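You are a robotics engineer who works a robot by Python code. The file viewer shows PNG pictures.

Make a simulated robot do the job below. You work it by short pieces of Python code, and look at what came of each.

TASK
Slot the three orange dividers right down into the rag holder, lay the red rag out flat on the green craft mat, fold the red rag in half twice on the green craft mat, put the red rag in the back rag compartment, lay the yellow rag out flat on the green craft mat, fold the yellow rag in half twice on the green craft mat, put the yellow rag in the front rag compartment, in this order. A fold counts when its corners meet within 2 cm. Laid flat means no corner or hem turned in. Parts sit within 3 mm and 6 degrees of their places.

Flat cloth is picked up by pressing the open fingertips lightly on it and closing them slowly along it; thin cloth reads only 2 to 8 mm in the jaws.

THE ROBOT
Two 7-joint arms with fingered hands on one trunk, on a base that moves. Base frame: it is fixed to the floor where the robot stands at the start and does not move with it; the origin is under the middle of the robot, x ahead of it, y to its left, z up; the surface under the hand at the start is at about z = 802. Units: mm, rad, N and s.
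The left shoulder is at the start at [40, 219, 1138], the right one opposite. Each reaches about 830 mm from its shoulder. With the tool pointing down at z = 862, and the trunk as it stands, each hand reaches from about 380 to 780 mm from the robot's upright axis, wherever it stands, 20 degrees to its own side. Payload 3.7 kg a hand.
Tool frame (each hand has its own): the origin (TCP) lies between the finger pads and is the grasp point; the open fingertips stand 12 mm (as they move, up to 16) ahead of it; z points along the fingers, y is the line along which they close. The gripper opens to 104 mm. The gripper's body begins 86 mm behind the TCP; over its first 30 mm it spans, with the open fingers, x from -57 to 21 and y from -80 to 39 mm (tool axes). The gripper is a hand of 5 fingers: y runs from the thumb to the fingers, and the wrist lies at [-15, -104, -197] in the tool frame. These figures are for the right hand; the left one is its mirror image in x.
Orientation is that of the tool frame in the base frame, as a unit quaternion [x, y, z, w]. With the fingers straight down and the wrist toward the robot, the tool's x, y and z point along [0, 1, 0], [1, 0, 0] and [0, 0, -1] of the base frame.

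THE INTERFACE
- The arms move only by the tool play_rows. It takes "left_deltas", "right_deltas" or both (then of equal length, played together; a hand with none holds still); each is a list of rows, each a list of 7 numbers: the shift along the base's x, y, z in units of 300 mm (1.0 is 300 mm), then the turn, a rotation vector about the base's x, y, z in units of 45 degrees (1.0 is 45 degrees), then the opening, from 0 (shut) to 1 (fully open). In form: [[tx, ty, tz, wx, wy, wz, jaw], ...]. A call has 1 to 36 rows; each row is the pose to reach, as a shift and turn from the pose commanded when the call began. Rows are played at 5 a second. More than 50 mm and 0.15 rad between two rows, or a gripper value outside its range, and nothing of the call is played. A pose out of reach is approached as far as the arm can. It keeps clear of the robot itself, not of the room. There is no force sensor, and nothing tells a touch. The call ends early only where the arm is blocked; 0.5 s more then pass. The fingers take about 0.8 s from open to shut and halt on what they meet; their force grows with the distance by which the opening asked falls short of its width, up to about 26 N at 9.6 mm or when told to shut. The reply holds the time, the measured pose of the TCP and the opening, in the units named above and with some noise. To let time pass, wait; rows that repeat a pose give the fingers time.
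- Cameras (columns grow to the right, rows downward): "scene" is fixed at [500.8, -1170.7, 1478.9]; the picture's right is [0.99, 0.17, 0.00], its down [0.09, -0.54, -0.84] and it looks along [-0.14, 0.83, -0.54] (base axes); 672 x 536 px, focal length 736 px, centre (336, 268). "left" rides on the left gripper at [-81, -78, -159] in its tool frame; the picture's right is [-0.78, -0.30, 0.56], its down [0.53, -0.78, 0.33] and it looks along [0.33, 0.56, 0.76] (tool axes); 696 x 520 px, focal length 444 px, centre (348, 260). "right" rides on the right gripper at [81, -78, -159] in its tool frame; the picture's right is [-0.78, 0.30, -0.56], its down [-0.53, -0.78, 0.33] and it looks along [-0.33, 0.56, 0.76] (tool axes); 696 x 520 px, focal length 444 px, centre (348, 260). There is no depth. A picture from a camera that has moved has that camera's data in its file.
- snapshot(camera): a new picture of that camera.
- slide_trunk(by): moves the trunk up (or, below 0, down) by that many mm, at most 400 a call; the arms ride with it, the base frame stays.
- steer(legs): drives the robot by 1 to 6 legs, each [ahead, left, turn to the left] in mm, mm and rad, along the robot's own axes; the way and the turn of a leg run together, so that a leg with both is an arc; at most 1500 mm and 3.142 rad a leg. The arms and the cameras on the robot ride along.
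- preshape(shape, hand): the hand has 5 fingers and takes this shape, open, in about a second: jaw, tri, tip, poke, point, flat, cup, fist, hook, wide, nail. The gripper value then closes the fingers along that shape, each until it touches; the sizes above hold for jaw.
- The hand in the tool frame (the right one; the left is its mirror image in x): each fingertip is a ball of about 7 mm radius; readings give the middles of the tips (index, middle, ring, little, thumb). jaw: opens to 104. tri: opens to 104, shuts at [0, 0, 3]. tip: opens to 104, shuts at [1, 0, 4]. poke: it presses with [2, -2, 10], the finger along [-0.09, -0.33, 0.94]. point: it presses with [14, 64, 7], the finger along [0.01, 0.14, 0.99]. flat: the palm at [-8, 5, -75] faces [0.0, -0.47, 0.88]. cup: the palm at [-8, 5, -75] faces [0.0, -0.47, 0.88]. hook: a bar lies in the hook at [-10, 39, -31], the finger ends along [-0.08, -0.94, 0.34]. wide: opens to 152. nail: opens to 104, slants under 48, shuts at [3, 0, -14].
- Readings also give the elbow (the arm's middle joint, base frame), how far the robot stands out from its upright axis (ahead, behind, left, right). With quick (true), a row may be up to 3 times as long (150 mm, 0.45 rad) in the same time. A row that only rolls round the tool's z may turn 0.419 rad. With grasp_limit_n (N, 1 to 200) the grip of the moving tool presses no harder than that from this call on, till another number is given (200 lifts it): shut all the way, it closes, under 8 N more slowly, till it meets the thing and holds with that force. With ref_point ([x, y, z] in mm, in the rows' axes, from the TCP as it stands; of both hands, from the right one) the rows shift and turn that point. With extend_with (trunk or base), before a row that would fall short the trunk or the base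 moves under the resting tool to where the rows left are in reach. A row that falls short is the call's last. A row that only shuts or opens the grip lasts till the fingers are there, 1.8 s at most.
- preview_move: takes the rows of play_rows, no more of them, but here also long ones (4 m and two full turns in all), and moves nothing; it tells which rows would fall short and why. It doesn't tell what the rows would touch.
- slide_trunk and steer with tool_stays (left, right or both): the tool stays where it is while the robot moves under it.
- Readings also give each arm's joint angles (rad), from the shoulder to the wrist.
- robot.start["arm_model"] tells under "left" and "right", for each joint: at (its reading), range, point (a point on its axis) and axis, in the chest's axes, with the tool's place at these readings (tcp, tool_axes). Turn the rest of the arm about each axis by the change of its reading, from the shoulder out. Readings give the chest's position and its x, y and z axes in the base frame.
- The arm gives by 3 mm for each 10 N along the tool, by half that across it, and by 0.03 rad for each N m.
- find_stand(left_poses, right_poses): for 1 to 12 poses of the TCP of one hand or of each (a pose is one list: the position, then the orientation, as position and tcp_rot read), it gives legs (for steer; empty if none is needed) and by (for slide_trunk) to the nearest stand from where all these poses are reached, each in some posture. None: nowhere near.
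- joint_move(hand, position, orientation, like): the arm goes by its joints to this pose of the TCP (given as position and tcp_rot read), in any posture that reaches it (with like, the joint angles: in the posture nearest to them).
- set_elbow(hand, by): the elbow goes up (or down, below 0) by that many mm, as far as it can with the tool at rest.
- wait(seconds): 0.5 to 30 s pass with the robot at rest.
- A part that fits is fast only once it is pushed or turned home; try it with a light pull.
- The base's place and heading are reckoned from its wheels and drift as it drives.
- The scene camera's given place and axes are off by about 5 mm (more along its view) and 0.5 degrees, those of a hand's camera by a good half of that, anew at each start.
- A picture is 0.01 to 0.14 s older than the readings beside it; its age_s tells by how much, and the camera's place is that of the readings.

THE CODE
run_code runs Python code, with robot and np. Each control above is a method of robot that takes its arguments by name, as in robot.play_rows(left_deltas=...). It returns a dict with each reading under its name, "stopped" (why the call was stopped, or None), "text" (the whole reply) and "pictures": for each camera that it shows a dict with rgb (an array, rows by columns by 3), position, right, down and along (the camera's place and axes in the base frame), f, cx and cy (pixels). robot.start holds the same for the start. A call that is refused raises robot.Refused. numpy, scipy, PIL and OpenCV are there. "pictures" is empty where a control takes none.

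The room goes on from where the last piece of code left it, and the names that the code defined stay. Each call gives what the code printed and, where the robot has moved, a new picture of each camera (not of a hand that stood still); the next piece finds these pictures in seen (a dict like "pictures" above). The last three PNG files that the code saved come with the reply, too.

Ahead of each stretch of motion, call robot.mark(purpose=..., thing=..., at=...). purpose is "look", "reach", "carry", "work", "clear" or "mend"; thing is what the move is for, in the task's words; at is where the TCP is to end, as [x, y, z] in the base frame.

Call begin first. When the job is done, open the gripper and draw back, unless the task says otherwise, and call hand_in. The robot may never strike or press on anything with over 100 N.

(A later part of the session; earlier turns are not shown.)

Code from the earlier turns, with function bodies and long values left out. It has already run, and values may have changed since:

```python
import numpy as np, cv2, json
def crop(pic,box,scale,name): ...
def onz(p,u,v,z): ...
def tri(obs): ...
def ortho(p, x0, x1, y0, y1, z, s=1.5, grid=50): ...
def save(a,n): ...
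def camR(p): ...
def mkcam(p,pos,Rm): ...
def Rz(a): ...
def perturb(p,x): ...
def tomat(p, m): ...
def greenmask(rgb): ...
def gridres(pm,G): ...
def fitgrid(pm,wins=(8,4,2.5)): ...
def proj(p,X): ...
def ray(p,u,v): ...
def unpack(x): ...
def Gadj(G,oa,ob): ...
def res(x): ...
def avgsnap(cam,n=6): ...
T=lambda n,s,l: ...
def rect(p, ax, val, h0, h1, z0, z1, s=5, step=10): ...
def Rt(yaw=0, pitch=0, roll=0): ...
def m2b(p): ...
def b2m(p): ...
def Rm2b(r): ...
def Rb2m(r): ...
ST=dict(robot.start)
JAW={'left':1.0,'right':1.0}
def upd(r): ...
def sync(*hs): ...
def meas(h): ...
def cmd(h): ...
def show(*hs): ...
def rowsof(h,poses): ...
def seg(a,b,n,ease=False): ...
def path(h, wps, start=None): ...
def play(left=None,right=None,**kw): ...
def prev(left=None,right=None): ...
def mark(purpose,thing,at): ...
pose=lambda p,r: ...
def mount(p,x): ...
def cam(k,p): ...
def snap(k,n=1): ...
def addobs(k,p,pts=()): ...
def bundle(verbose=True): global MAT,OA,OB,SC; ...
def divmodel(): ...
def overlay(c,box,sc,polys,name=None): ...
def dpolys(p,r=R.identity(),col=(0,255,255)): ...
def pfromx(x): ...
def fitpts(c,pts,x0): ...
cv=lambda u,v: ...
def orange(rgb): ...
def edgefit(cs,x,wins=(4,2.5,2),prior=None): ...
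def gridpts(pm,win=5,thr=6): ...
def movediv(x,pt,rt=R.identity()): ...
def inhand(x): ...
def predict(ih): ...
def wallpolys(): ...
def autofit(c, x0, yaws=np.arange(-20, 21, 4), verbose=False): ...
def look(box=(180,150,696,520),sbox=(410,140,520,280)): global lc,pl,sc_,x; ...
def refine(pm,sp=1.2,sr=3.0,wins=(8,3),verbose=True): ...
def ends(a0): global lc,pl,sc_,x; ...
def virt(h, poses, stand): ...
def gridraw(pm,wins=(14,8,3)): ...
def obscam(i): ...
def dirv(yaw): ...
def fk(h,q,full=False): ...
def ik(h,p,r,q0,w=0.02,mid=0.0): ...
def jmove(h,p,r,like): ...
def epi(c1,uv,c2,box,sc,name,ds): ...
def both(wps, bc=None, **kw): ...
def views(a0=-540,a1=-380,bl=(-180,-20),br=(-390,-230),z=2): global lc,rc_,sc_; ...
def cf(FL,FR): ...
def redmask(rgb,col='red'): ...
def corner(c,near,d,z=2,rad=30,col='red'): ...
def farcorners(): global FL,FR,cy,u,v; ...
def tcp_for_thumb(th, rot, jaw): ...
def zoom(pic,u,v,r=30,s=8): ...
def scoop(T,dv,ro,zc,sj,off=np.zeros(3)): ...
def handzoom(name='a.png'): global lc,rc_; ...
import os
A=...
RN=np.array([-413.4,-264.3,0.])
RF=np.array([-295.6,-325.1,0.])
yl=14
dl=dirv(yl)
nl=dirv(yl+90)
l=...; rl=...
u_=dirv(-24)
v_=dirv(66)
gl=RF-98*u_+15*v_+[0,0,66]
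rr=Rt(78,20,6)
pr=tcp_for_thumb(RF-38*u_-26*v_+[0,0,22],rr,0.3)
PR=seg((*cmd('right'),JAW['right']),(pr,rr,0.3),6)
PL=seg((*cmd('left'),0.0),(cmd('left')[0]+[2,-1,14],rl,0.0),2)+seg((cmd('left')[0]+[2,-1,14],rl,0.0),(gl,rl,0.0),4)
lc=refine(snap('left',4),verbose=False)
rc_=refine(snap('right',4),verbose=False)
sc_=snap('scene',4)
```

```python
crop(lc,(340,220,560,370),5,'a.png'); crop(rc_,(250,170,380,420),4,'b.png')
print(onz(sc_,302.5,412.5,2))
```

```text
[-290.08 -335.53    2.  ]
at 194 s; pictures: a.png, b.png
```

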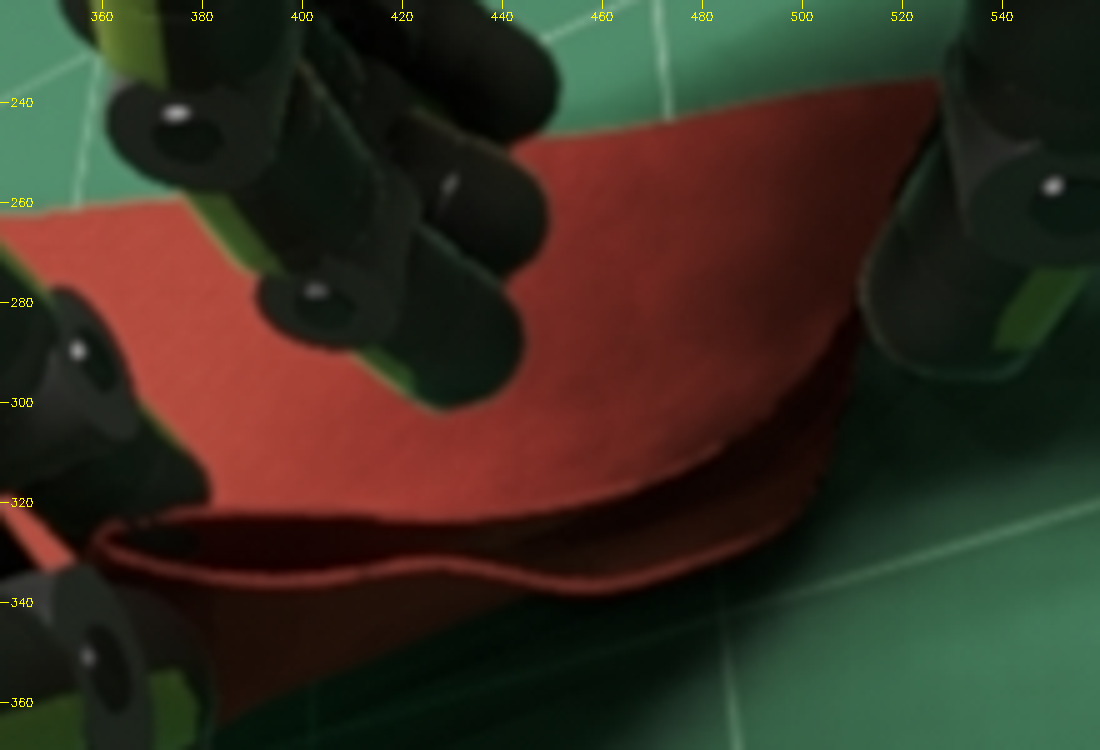

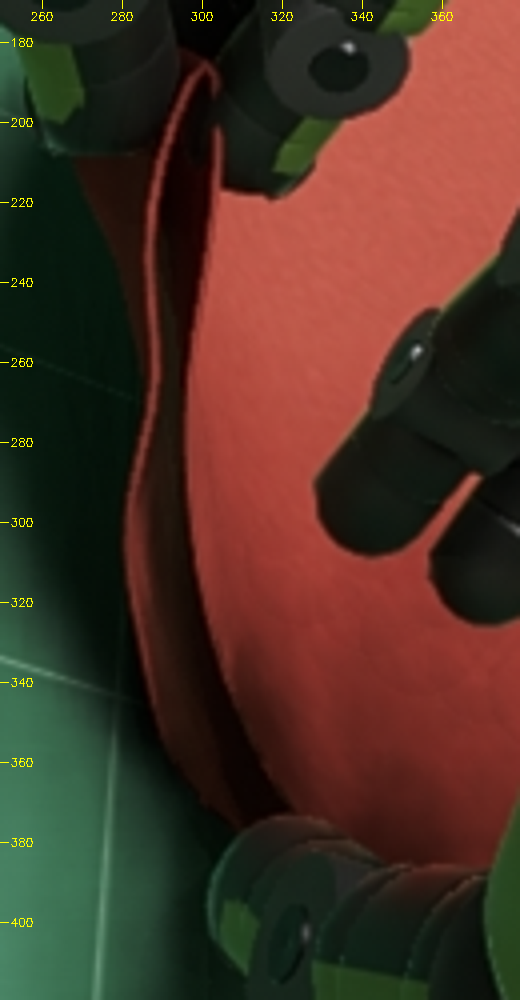

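```python
def dens(c,n=30):
    c=np.array(c,float); return np.vstack([np.linspace(c[i],c[i+1],n,endpoint=False) for i in range(len(c)-1)]+[c[-1:]])
def match(c1,p1,c2,p2):
    D=dens(p2,12)
    for q in p1:
        best=min((sum(tri([(c1,*q),(c2,*x)])[1]),i) for i,x in enumerate(D))
        X=tri([(c1,*q),(c2,*D[best[1]])])[0]
        print(q,D[best[1]].round(),X.round(1),round(best[0],2),'uv',np.round([(X-RF)@u_,(X-RF)@v_],1))
RF=np.array([-290,-335.5,0.])
match(lc,[(380,334.5),(400,335.5),(425,332),(442,334),(457,337),(475,333),(490,326.5),(501,319),(507,305)],rc_,[(300,186),(291,200),(287,225),(287.5,262),(285,282),(282,303),(284,326),(290,352),(298,367),(308,376),(320,388)])
print()
match(lc,[(400,322),(430,324),(460,319),(480,310),(497,297),(508,282)],rc_,[(303,190),(303,215),(298,250),(296,280),(300,320),(308,350),(322,372),(335,385)])
```

```text
(380, 334.5) [290. 206.] [-377.8 -283.2   63.2] 0.2 uv [-101.5   12.1]
(400, 335.5) [287. 228.] [-375.3 -287.9   55.8] 0.2 uv [-97.3   8.8]
(425, 332) [287. 259.] [-369.6 -294.1   46. ] 0.0 uv [-89.6   5.4]
(442, 334) [285. 282.] [-365.2 -296.5   35.7] 0.0 uv [-84.6   5. ]
(457, 337) [282. 301.] [-361.7 -298.9   26.3] 0.2 uv [-80.4   4.3]
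(475, 333) [284. 326.] [-355.7 -303.8   17.3] 0.0 uv [-72.9   2.2]
(490, 326.5) [288. 346.] [-350.6 -309.4   12.2] 0.0 uv [-66.   -0.8]
(501, 319) [297. 366.] [-341.3 -312.     3.4] 0.0 uv [-56.4   0.6]
(507, 305) [287. 339.] [-365.  -329.3   40.2] 0.0 uv [-71.  -24.8]

(400, 322) [300. 232.] [-369.7 -288.8   57.4] 0.2 uv [-91.8  10.2]
(430, 324) [297. 270.] [-363.5 -294.7   42.8] 0.0 uv [-83.7   7.4]
(460, 319) [299. 310.] [-354.3 -302.3   28.6] 0.2 uv [-72.2   4.2]
(480, 310) [303. 332.] [-350.5 -311.2   25.7] 0.0 uv [-65.2  -2.4]
(497, 297) [307. 345.] [-352.5 -322.8   32.6] 0.0 uv [-62.3 -13.8]
(508, 282) [334. 384.] [-326.3 -321.3   10.9] 0.0 uv [-38.9  -1.8]
at 194 s; pictures: none, as the robot has not moved
```

```python
gl=RF-92*u_+28*v_+[2,1,94]
rr=Rt(64,22,10)
pr=tcp_for_thumb(RF-40*u_-24*v_+[0,0,17],rr,0.3)
PR=seg((*cmd('right'),JAW['right']),(pr,rr,0.3),3)
PL=seg((*cmd('left'),0.0),(gl,rl,0.0),3)
print(gl,pr,prev(left=PL,right=PR)[:200])
mark('work','red rag',gl)
play(left=PL,right=PR); show()
lc=refine(snap('left',4),verbose=False);rc_=refine(snap('right',4),verbose=False);sc_=snap('scene',4)
crop(sc_,(240,340,340,440),8,'c.png');crop(lc,(340,220,560,400),5,'a.png'); crop(rc_,(230,120,400,440),3,'b.png')
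```

```text
[-360.66 -271.5    94.  ] [-326.73 -322.51   28.12] every row is in reach
left fingertips at the last pose, as now bent (base frame): [[295.0, -425.0, 895.0], [291.0, -408.0, 894.0], [281.0, -392.0, 896.0], [275.0, -379.0, 909.0], [281.0, -421.0, 891.0
left at [-360.57 -272.93   94.19] err [ 0.09 -1.43  0.19] rot err deg [ 0.02  0.41 -0.  ] gap 0.0 q [1.401, 0.147, -1.766, 1.976, 0.421, -1.95, 1.991] t 196.0
right at [-326.46 -324.76   27.49] err [ 0.27 -2.25 -0.63] rot err deg [-0.29  0.19  0.42] gap 32.7 q [0.984, 0.766, -1.276, 1.592, 1.937, -0.634, -0.766] t 196.0
at 196 s; pictures: scene, right, left, c.png, a.png, b.png
```

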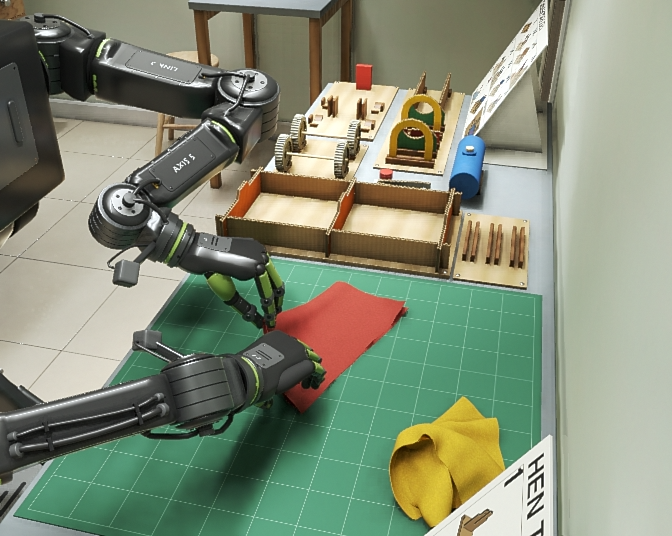

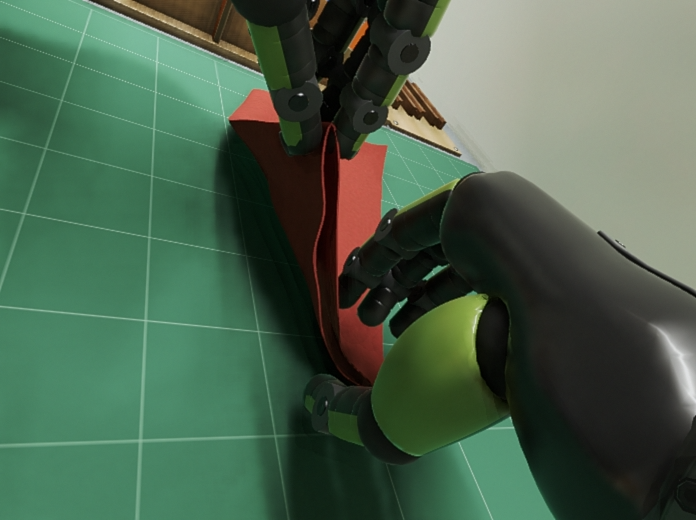

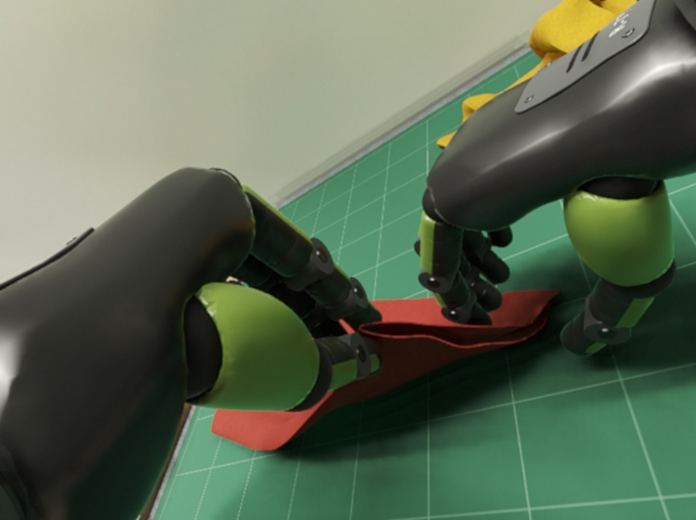

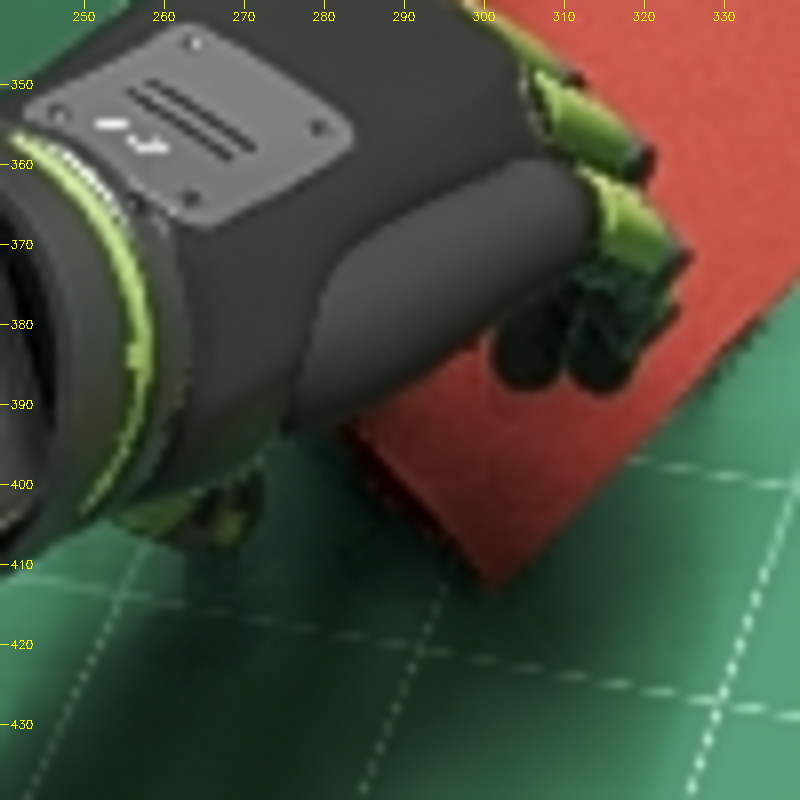

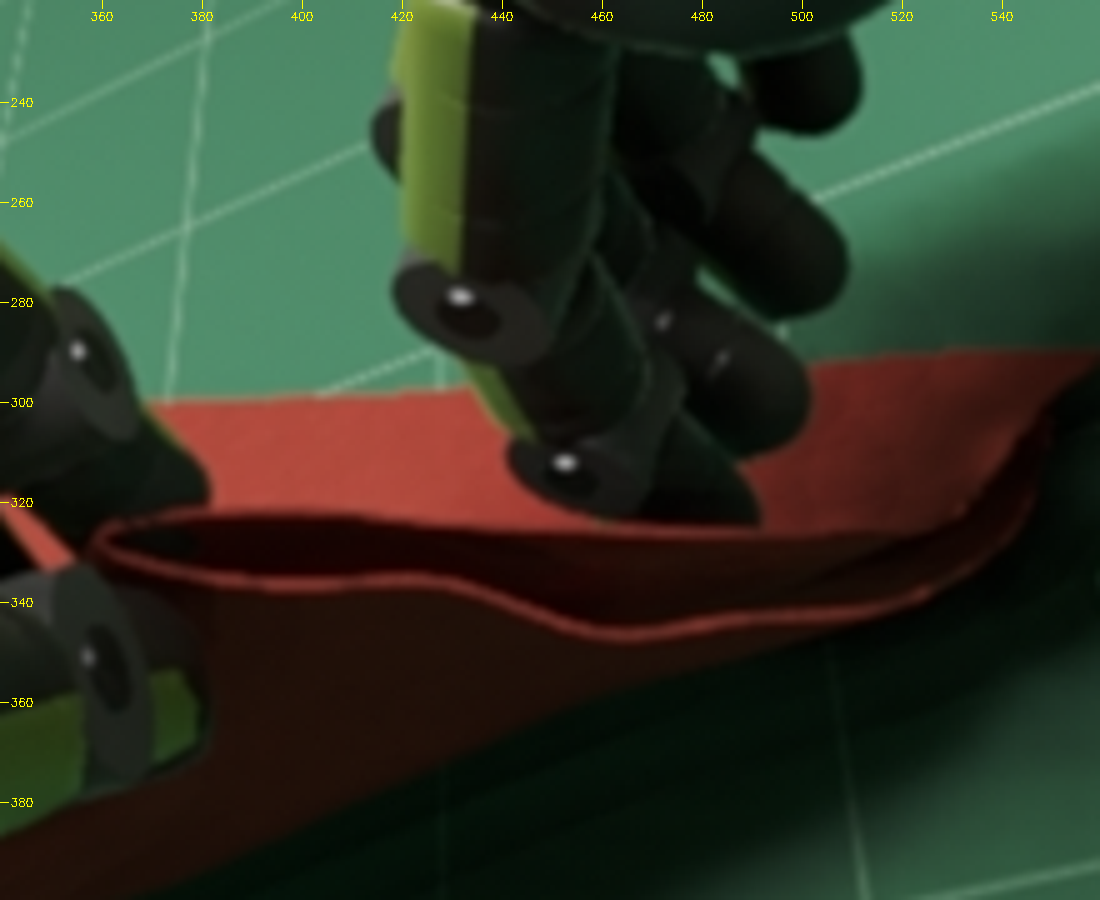

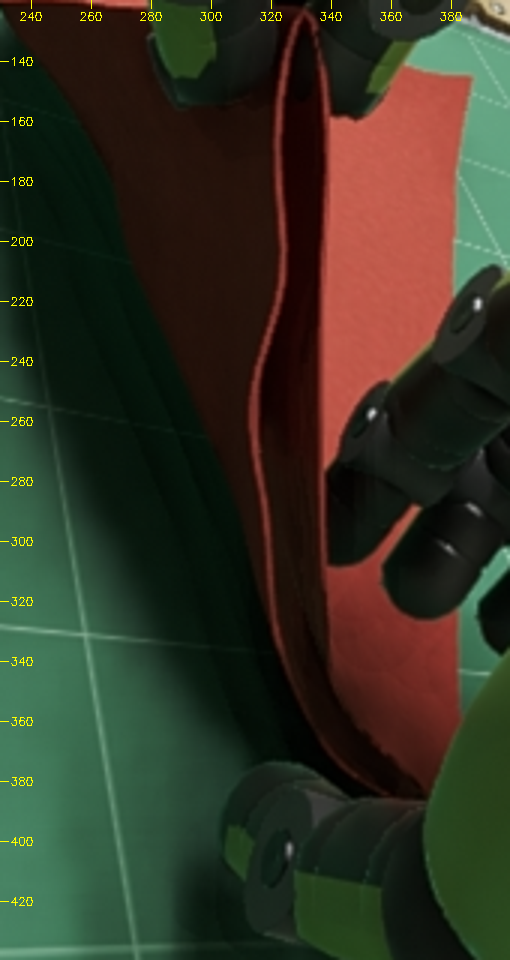

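```python
print(tri([(lc,561,290),(sc_,301,413.5)]))
match(lc,[(400,337),(425,335.5),(464,346.5),(490,343),(510,341.5),(525,338.5),(538,331),(545,322)],rc_,[(331,122),(322,160),(324,205),(315,255),(318,290),(321,325),(327,348),(338,370),(352,383),(365,392)])
print()
match(lc,[(430,325),(480,326),(520,325.5),(531,322),(540,311)],rc_,[(338,160),(337,230),(338,300),(340,342),(350,362),(368,380),(380,390)])
th=meas('right')[0]+meas('right')[1].apply(ST['right_fingertips'][4]);print(th,(th-RF)@u_,(th-RF)@v_)
th=meas('right')[0]+meas('right')[1].apply(ST['right_fingertips'][0]);print(th,(th-RF)@u_,(th-RF)@v_)
```

```text
(array([-291.6, -337.1,    1.5]), [0.2, 0.2])
(400, 337) [323. 182.] [-350.4 -282.9   76.4] 0.0 uv [-76.6  23.5]
(425, 335.5) [324. 205.] [-351.3 -293.8   73.2] 0.2 uv [-73.   13.2]
(464, 346.5) [316. 272.] [-336.3 -294.2   37.9] 0.0 uv [-59.1  18.9]
(490, 343) [318. 296.] [-338.1 -307.3   37. ] 0.0 uv [-55.4   6.2]
(510, 341.5) [321. 322.] [-333.5 -313.5   27.4] 0.0 uv [-48.7   2.4]
(525, 338.5) [321. 325.] [-342.3 -324.6   38.7] 0.0 uv [-52.2 -11.3]
(538, 331) [318. 290.] [-366.3 -341.1   74.3] 0.0 uv [-67.4 -36.1]
(545, 322) [316. 247.] [-381.4 -350.4   98. ] 0.0 uv [-77.4 -50.8]

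(430, 325) [337. 218.] [-342.5 -293.5   68.6] 0.2 uv [-65.  17.]
(480, 326) [338. 288.] [-329.8 -305.    41. ] 0.2 uv [-48.8  11.7]
(520, 325.5) [340. 342.] [-319.9 -317.    19.3] 0.0 uv [-34.8   4.7]
(531, 322) [340. 335.] [-334.7 -328.7   38.8] 0.0 uv [-43.6 -12. ]
(540, 311) [338. 277.] [-367.5 -346.4   86. ] 0.0 uv [-66.4 -41.5]
[-335.77 -342.96   16.1 ] -38.78324205008052 -25.430104961731107
[-323.12 -302.7    33.38] -43.59227563843421 16.490642119873364
at 196 s; pictures: none, as the robot has not moved
```

```python
RF=np.array([-291.6,-337.1,0.])
def onplane(c,q,P0,n):
    o=np.array(c['position']); dd=onz(c,*q,0)-o
    return o+dd*((P0-o)@n)/(dd@n)
uvz=lambda X:np.round([(X-RF)@u_,(X-RF)@v_,X[2]],1)
for k in (0.12,0.22):
    n=v_+k*u_
    print([uvz(onplane(rc_,q,RF,n)).tolist() for q in [(315,255),(318,290),(321,325),(327,348),(338,370),(352,383)]])
    print([uvz(onplane(lc,q,RF,n)).tolist() for q in [(464,346.5),(490,343),(510,341.5),(525,338.5),(538,331),(545,322)]])
print(uvz(onz(sc_,283,398,10)),uvz(onz(sc_,292,405,2)),uvz(onz(sc_,282,392.5,18)))
```

```text
[[-65.6, 7.9, 55.5], [-56.6, 6.8, 40.9], [-46.6, 5.6, 24.9], [-38.0, 4.6, 14.6], [-27.3, 3.3, 5.8], [-17.9, 2.2, 2.9]]
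[[-66.6, 8.0, 55.1], [-55.7, 6.7, 39.4], [-46.9, 5.6, 25.6], [-39.1, 4.7, 15.1], [-29.8, 3.6, 7.1], [-22.5, 2.7, 4.3]]
[[-64.5, 14.2, 51.0], [-55.3, 12.2, 36.5], [-45.3, 10.0, 20.8], [-36.7, 8.1, 11.0], [-26.2, 5.8, 3.1], [-17.1, 3.8, 1.1]]
[[-62.9, 13.8, 47.4], [-52.2, 11.5, 32.4], [-43.7, 9.6, 19.3], [-36.1, 8.0, 9.5], [-27.4, 6.0, 2.7], [-20.6, 4.5, 1.0]]
[-31.    0.7  10. ] [-18.9   4.2   2. ] [-33.    1.4  18. ]
at 196 s; pictures: none, as the robot has not moved
```

```python
P_=lambda u,v,z:RF+u*u_+v*v_+np.array([0,0,z])
off=np.array([0,1.8,0.6])
WR=[(-49,-12,10,52,0.3),(-50,1,8.5,47,0.3),(-48,13,8.5,47,0.3),(-40,14.5,8.5,54,0.3),(-32,14.5,8.5,62,0.3),(-24,14,8.5,70,0.3),(-17,13.5,8.5,77,0.3)]
PR=[];cur=(*cmd('right'),0.3)
for u,v,z,y,j in WR:
    ro=Rt(y,22,10 if u<-30 else 6); PR+=path('right',[(tcp_for_thumb(P_(u,v,z),ro,j)+off,ro,j,20)],cur); cur=PR[-1]
g0=cmd('left')[0]; n=len(PR)
PL=[(g0,rl,0.0)]*(n-4)+seg((g0,rl,0.0),(g0-22*u_-3*v_+[0,0,-7],rl,0.0),4)
print(n,prev(left=PL,right=PR)[:200])
mark('reach','red rag',PR[-1][0])
play(left=PL,right=PR); show()
lc=refine(snap('left',4),verbose=False);rc_=refine(snap('right',4),verbose=False);sc_=snap('scene',4)
crop(sc_,(240,340,340,440),8,'c.png');crop(lc,(400,180,600,370),5,'a.png'); crop(rc_,(230,220,420,440),4,'b.png')
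```

```text
10 every row is in reach
left fingertips at the last pose, as now bent (base frame): [[274.0, -418.0, 888.0], [270.0, -400.0, 887.0], [261.0, -384.0, 889.0], [254.0, -371.0, 902.0], [260.0, -413.0, 884.0
left at [-383.86 -265.83   86.09] err [-1.88 -0.54 -0.91] rot err deg [ 0.02  0.41 -0.  ] gap 0.0 q [1.372, 0.15, -1.782, 2.049, 0.401, -2.018, 2.03] t 198.5
right at [-296.51 -297.08   20.79] err [ 0.16 -1.38  0.55] rot err deg [-0.25 -0.15  0.09] gap 32.7 q [1.035, 0.572, -1.25, 1.307, 2.065, -0.84, -1.079] t 198.5
at 199 s; pictures: scene, right, left, c.png, a.png, b.png
```

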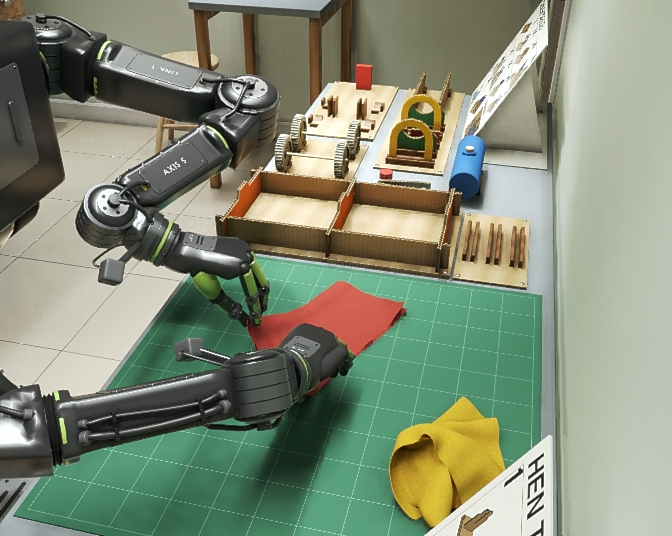

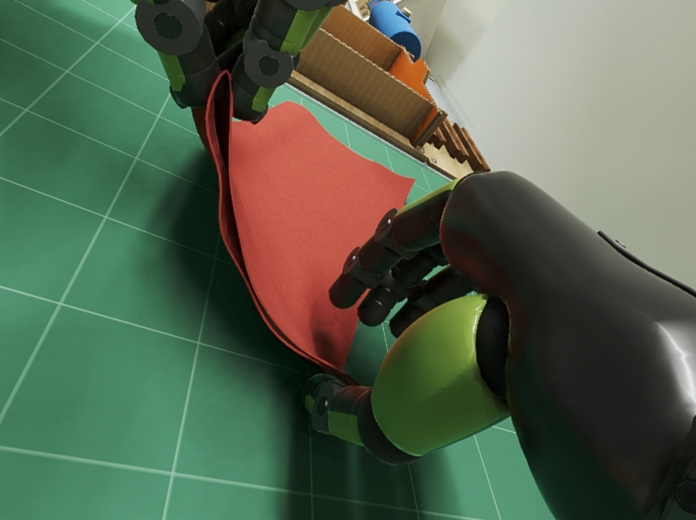

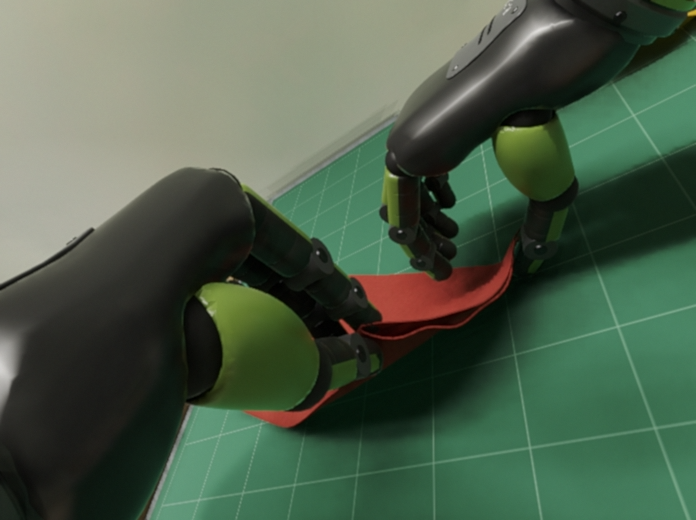

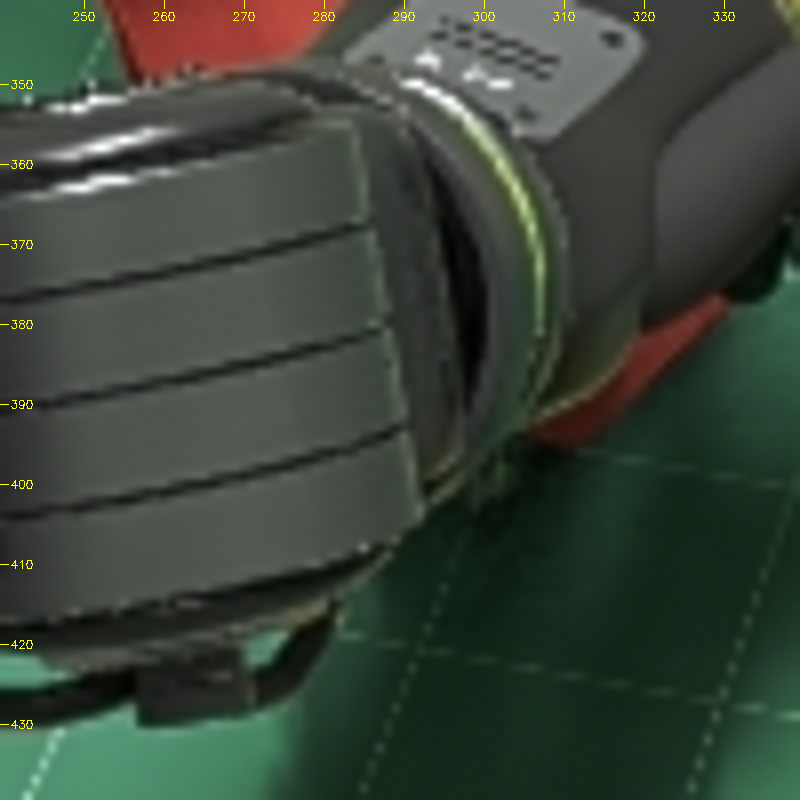

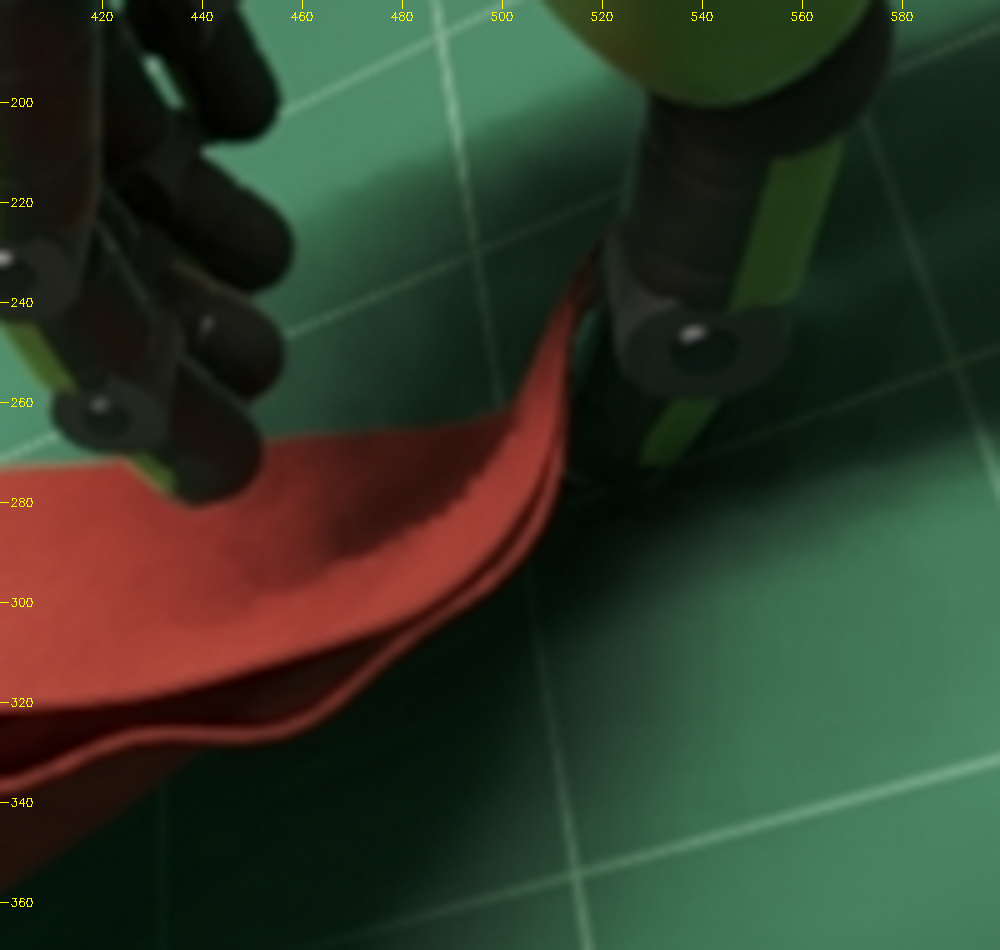

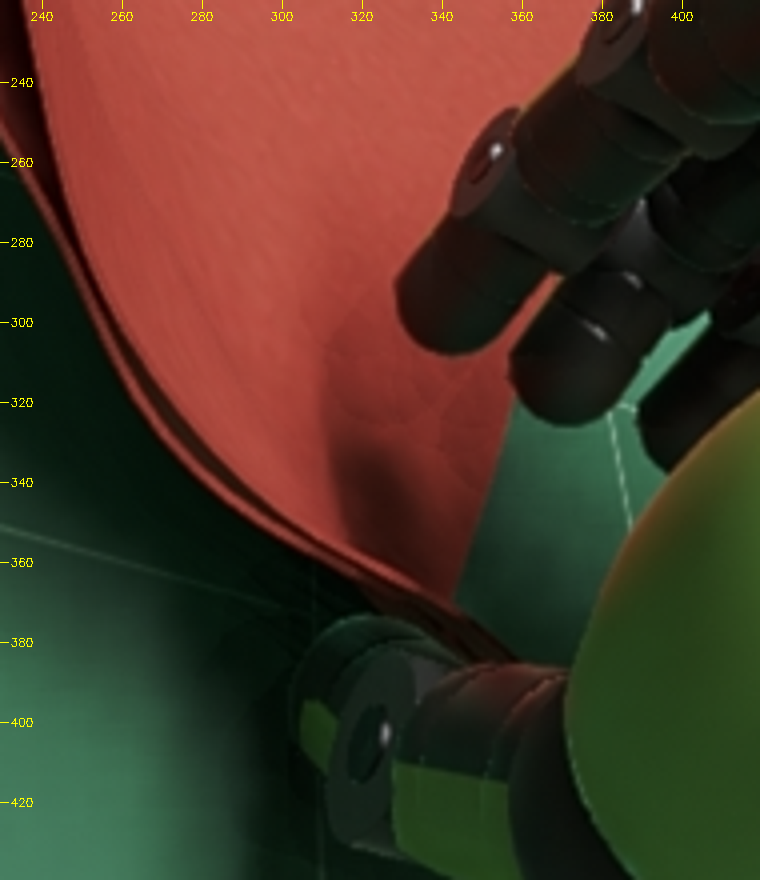

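```python
X=tri([(lc,522,228),(rc_,360,385)]);print(X,uvz(X[0]))
X=tri([(lc,512,262),(rc_,322,366)]);print(X,uvz(X[0]))
th=meas('right')[0]+meas('right')[1].apply(ST['right_fingertips'][4]);print(th,uvz(th))
for q in [(358,320),(350,345),(343,368)]: print(uvz(onz(rc_,*q,3)))
```

```text
(array([-301.6, -328.3,   38. ]), [0.2, 0.2]) [-12.7   4.   38. ]
(array([-309.6, -315.6,   25.7]), [0.7, 0.7]) [-25.2  12.3  25.7]
[-301.35 -316.89    9.32] [-17.1  14.5   9.3]
[-11.5  79.3   3. ]
[-10.4  59.    3. ]
[-9.4 43.   3. ]
at 199 s; pictures: none, as the robot has not moved
```

```python
ro=Rt(77,22,6); PR=[]
for u,v,z,j in [(-19,12,13,0.28),(-21,10.5,17,0.23),(-22,10,19,0.17),(-22,10,20,0.11),(-22,10.5,20,0.05),(-22,11.5,20,0.0),(-22,11.5,20,0.0),(-22,11.5,20,0.0)]:
    PR.append((tcp_for_thumb(P_(u,v,z),ro,j)+[0,1.4,0],ro,j))
mark('reach','red rag',PR[-1][0])
play(right=PR,grasp_limit_n=9); show(); print(ST['right_fingertips'])
lc=refine(snap('left',4),verbose=False);rc_=refine(snap('right',4),verbose=False);sc_=snap('scene',4)
crop(lc,(400,180,600,370),5,'a.png'); crop(rc_,(230,220,420,440),4,'b.png')
```

```text
left at [-383.95 -265.94   85.89] err [-1.97 -0.65 -1.11] rot err deg [ 0.02  0.41 -0.  ] gap 0.0 q [1.37, 0.152, -1.784, 2.047, 0.398, -2.014, 2.03] t 200.7
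right at [-303.97 -311.47   25.19] err [ 1.33 -1.48 -0.11] rot err deg [-0.23  0.05  0.24] gap 0.2 q [1.037, 0.63, -1.262, 1.363, 2.084, -0.833, -1.077] t 200.7
[[7.2, 4.2, 5.5], [-11.7, 4.9, 4.9], [-28.0, -0.6, 0.3], [-43.0, 2.0, -12.0], [0.2, -9.2, 3.6]]
at 201 s; pictures: scene, right, a.png, b.png
```

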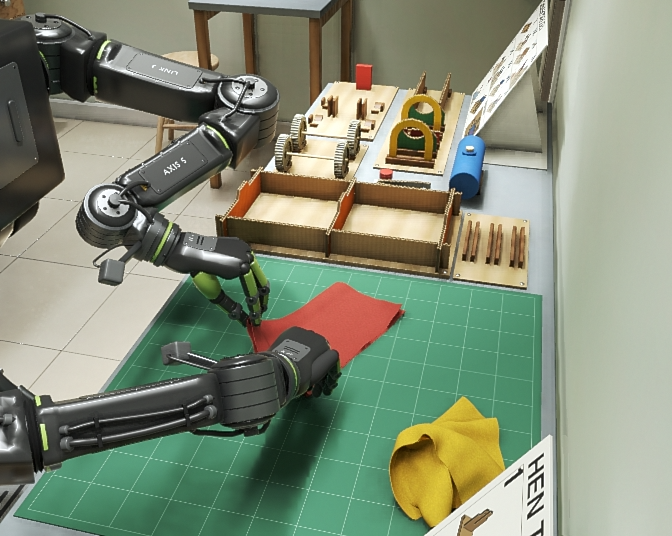

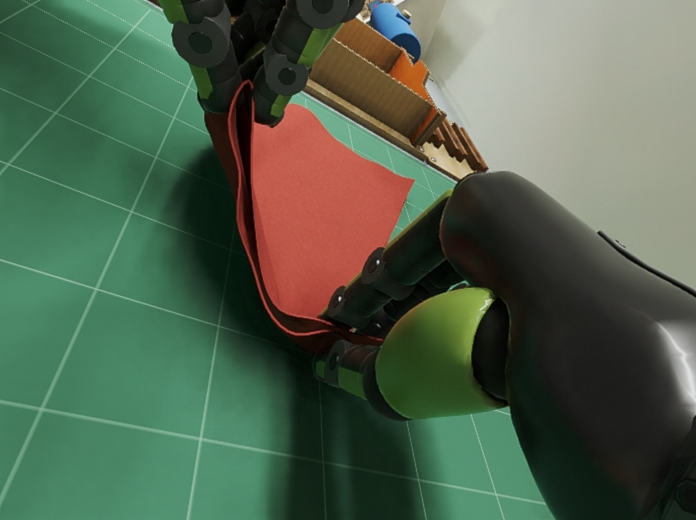

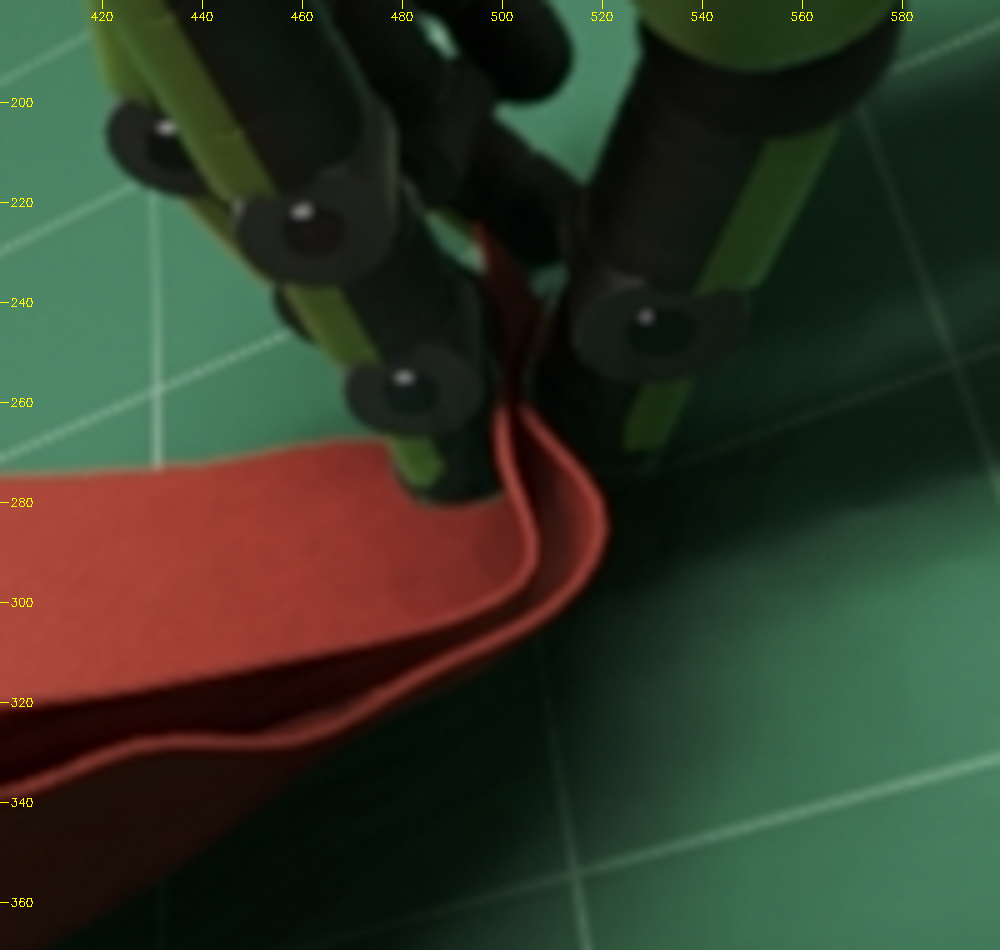

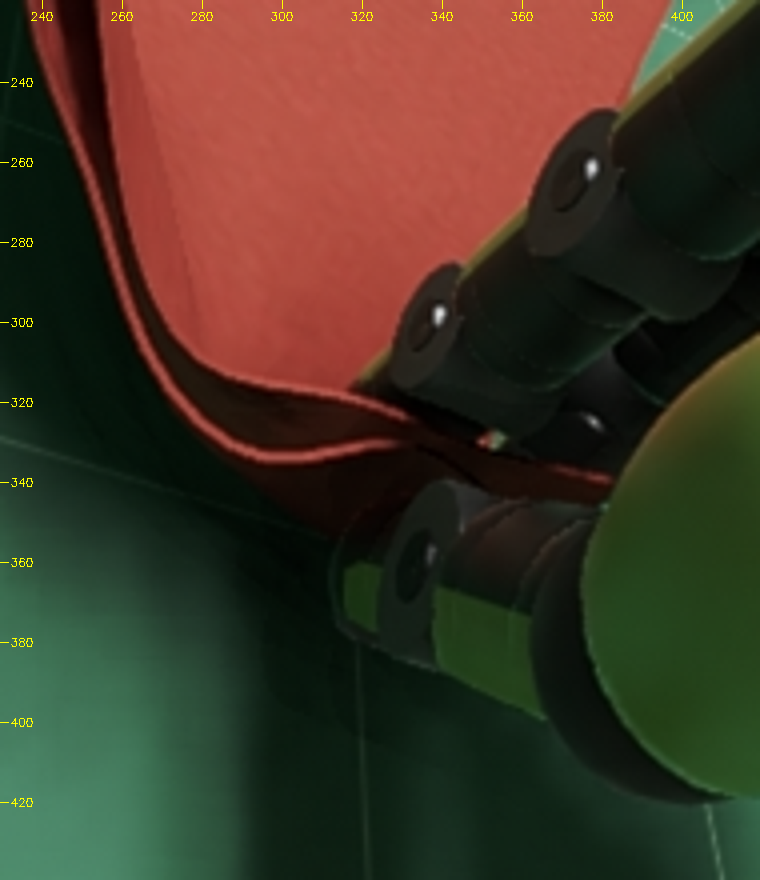

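```python
crop(sc_,(320,270,420,340),9,'a.png')
X=tri([(lc,494,224),(rc_,395,342)]);print(X,meas('right')[1].inv().apply(X[0]-meas('right')[0]))
print('LF',onz(sc_,404.5,312,5),onz(sc_,403,305,18),'LN',onz(sc_,342,282,14))
def pair(wps):
    # (v,z,pitch,yawL,yawR,roll,step)
    PL=[];PR=[];cl=(*cmd('left'),JAW['left']);cr=(*cmd('right'),JAW['right'])
    for pl,rl_,pr,rr_,j,st in wps:
        tl=(pl,rl_,j);tr=(pr,rr_,j)
        n=max(len(path('left',[(*tl,st)],cl)),len(path('right',[(*tr,st)],cr)))
        PL+=seg(cl,tl,n);PR+=seg(cr,tr,n);cl,cr=tl,tr
    return PL,PR
W=[(P_(-126,22,88),Rt(22,14,-8),P_(-16,22,70),Rt(80,14,10),0,16),
   (P_(-130,25,120),Rt(32,6,-14),P_(-16,27,118),Rt(80,6,14),0,18)]
W2=[(P_(-130,90,76),Rt(42,-8,-18),P_(-16,88,76),Rt(76,-8,18),0,20),(P_(-130,154,23),Rt(50,-22,-18),P_(-16,150,23),Rt(70,-22,18),0,20)]
PL,PR=pair(W+W2);print(len(PL),prev(left=PL,right=PR))
```

```text
(array([-284.9, -312.6,   36.3]), [1.8, 1.8]) [-17.79   7.   -11.09]
LF [-195.99  -91.77    5.  ] [-199.    -92.15   18.  ] LN [-304.73  -48.31   14.  ]
15 right hand would fall short: row 13, 14, 15 (row 13: the arm is stretched; short by 9.0 mm and 0.035 rad; no clear posture reaches the last pose from here; it does with the base 100.0 mm ahead and 0.0 to the left; it does with the tool turned by [0.175, -0.489, 0.035] rad about the base axes; with extend_with the robot looks for a place from which the rows are in reach)
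left fingertips at the last pose, as now bent (base frame): [[318.0, -295.0, 821.0], [303.0, -286.0, 816.0], [287.0, -277.0, 817.0], [277.0, -263.0, 824.0], [303.0, -300.0, 825.0]]
right fingertips at the last pose, as now bent (base frame): [[401.0, -346.0, 822.0], [417.0, -355.0, 817.0], [430.0, -367.0, 819.0], [448.0, -370.0, 824.0], [402.0, -361.0, 826.0]]
at 201 s; pictures: scene, a.png
```

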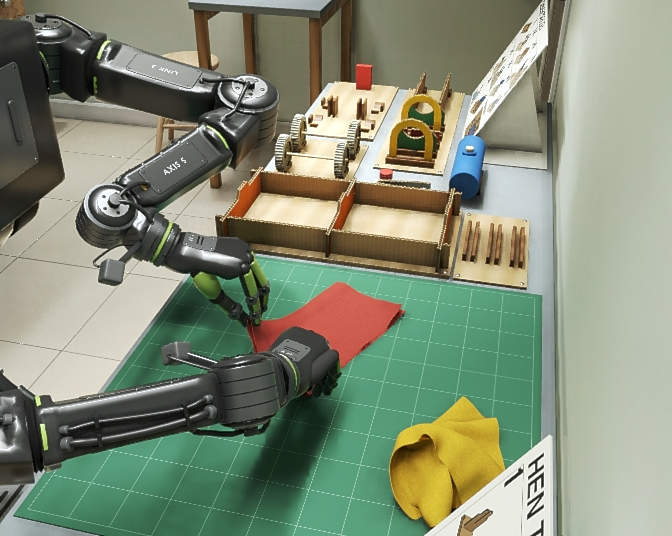

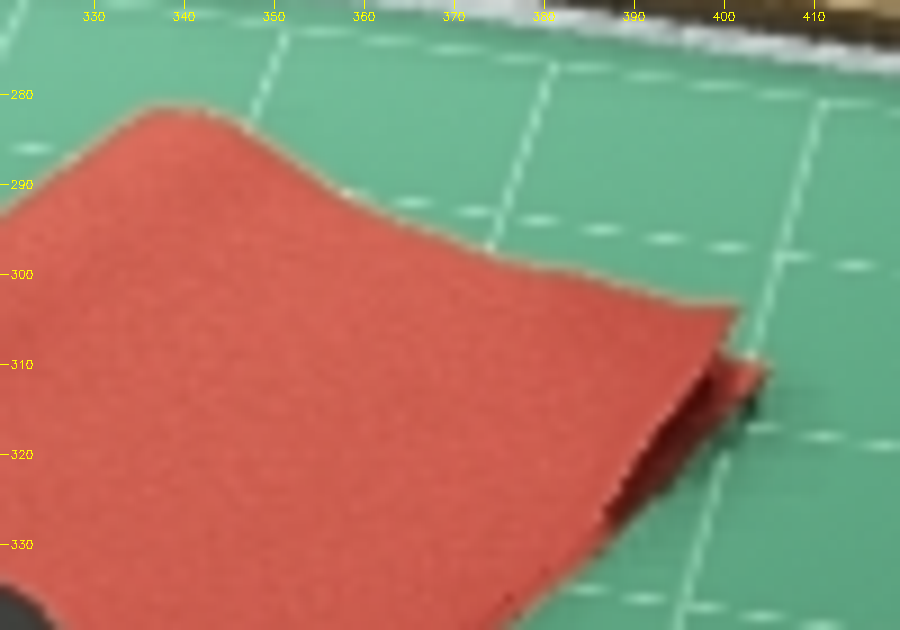

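```python
W=[(P_(-128,12,88),Rt(20,14,-8),P_(-18,8,68),Rt(80,14,10),0,16),
   (P_(-134,-8,118),Rt(28,6,-14),P_(-20,-10,116),Rt(80,6,14),0,16)]
W2=[(P_(-134,54,76),Rt(40,-8,-18),P_(-20,52,76),Rt(76,-6,18),0,20),(P_(-134,120,23),Rt(50,-22,-18),P_(-20,116,23),Rt(70,-20,18),0,20)]
PL,PR=pair(W+W2);t=prev(left=PL,right=PR);print(len(PL),t[:400])
if t.startswith('every'):
    PL,PR=pair(W); mark('work','red rag',PR[-1][0]); play(left=PL,right=PR); show()
    lc=refine(snap('left',4),verbose=False);rc_=refine(snap('right',4),verbose=False);sc_=snap('scene',4)
    save(ortho(sc_,-500,-150,-400,-50,4,2.5,50),'a.png')
    save(np.hstack([ortho(lc,-450,-180,-350,-80,4,2.6,20),ortho(rc_,-450,-180,-350,-80,4,2.6,20)]),'b.png')
```

```text
16 right hand would fall short: row 16 (row 16: the arm is stretched; short by 6.0 mm and 0.017 rad; the last pose is in reach with the trunk moved by -50.0 mm; with extend_with the robot looks for a place from which the rows are in reach)
left fingertips at the last pose, as now bent (base frame): [[298.0, -323.0, 821.0], [283.0, -314.0, 816.0], [267.0, -306.0, 817.0], [257.0, -291.0, 824.0], [284.0
at 201 s; pictures: scene
```

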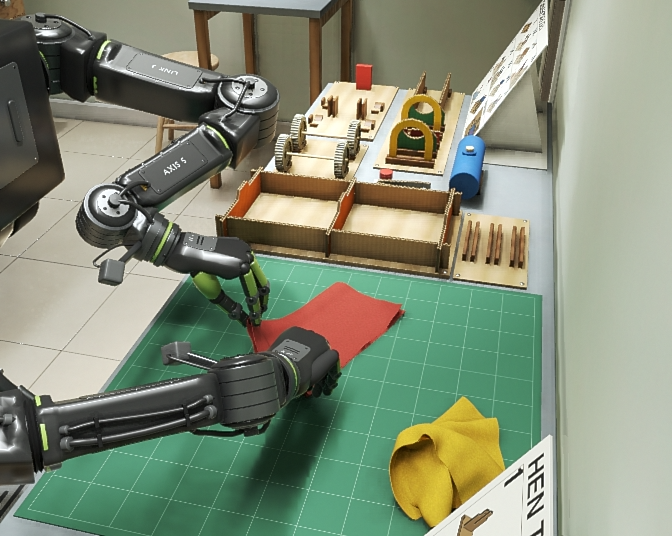

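```python
W=[(P_(-130,4,88),Rt(20,14,-8),P_(-20,0,68),Rt(80,14,8),0,16),
   (P_(-138,-24,118),Rt(26,6,-14),P_(-24,-26,116),Rt(80,6,10),0,16)]
for ve in (104,120,135):
    W2=[(P_(-138,40,76),Rt(40,-8,-18),P_(-24,38,76),Rt(76,-6,12),0,20),(P_(-138,ve,23),Rt(48,-22,-20),P_(-24,ve-4,23),Rt(72,-18,12),0,20)]
    PL,PR=pair(W+W2);t=prev(left=PL,right=PR);print(ve,len(PL),t[:250])
```

```text
104 16 every row is in reach
left fingertips at the last pose, as now bent (base frame): [[287.0, -336.0, 821.0], [272.0, -327.0, 816.0], [257.0, -318.0, 817.0], [247.0, -302.0, 823.0], [273.0, -340.0, 825.0]]
right fingertips at the last pose, as now bent 
120 16 every row is in reach
left fingertips at the last pose, as now bent (base frame): [[295.0, -322.0, 821.0], [280.0, -313.0, 816.0], [264.0, -303.0, 817.0], [255.0, -288.0, 823.0], [280.0, -326.0, 825.0]]
right fingertips at the last pose, as now bent 
135 17 every row is in reach
left fingertips at the last pose, as now bent (base frame): [[302.0, -308.0, 821.0], [287.0, -299.0, 816.0], [271.0, -290.0, 817.0], [262.0, -275.0, 823.0], [287.0, -313.0, 825.0]]
right fingertips at the last pose, as now bent
at 201 s; pictures: scene
```

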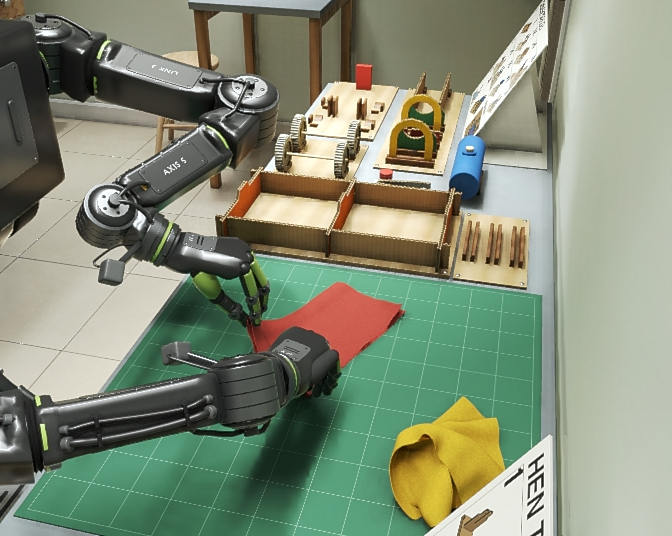

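```python
W[1]=(P_(-136,-16,118),Rt(26,6,-14),P_(-23,-18,116),Rt(80,6,10),0,16)
PL,PR=pair(W); mark('work','red rag',PR[-1][0]); play(left=PL,right=PR); show()
lc=refine(snap('left',4),verbose=False);rc_=refine(snap('right',4),verbose=False);sc_=snap('scene',4)
save(ortho(sc_,-500,-150,-400,-50,4,2.5,50),'a.png')
save(np.hstack([ortho(lc,-450,-180,-350,-80,4,2.6,20),ortho(rc_,-450,-180,-350,-80,4,2.6,20)]),'b.png')
```

```text
left at [-423.7  -296.55  118.79] err [-1.35 -0.15  0.79] rot err deg [-0.01 -0.01  0.27] gap 0.0 q [1.386, 0.138, -1.588, 2.119, 0.682, -2.025, 2.325] t 202.8
right at [-320.03 -346.55  115.69] err [-0.1  -2.36 -0.31] rot err deg [-0.36 -0.    0.57] gap 0.2 q [1.367, 0.653, -1.382, 1.424, 2.014, -1.138, -0.738] t 202.8
at 203 s; pictures: scene, right, left, a.png, b.png
```

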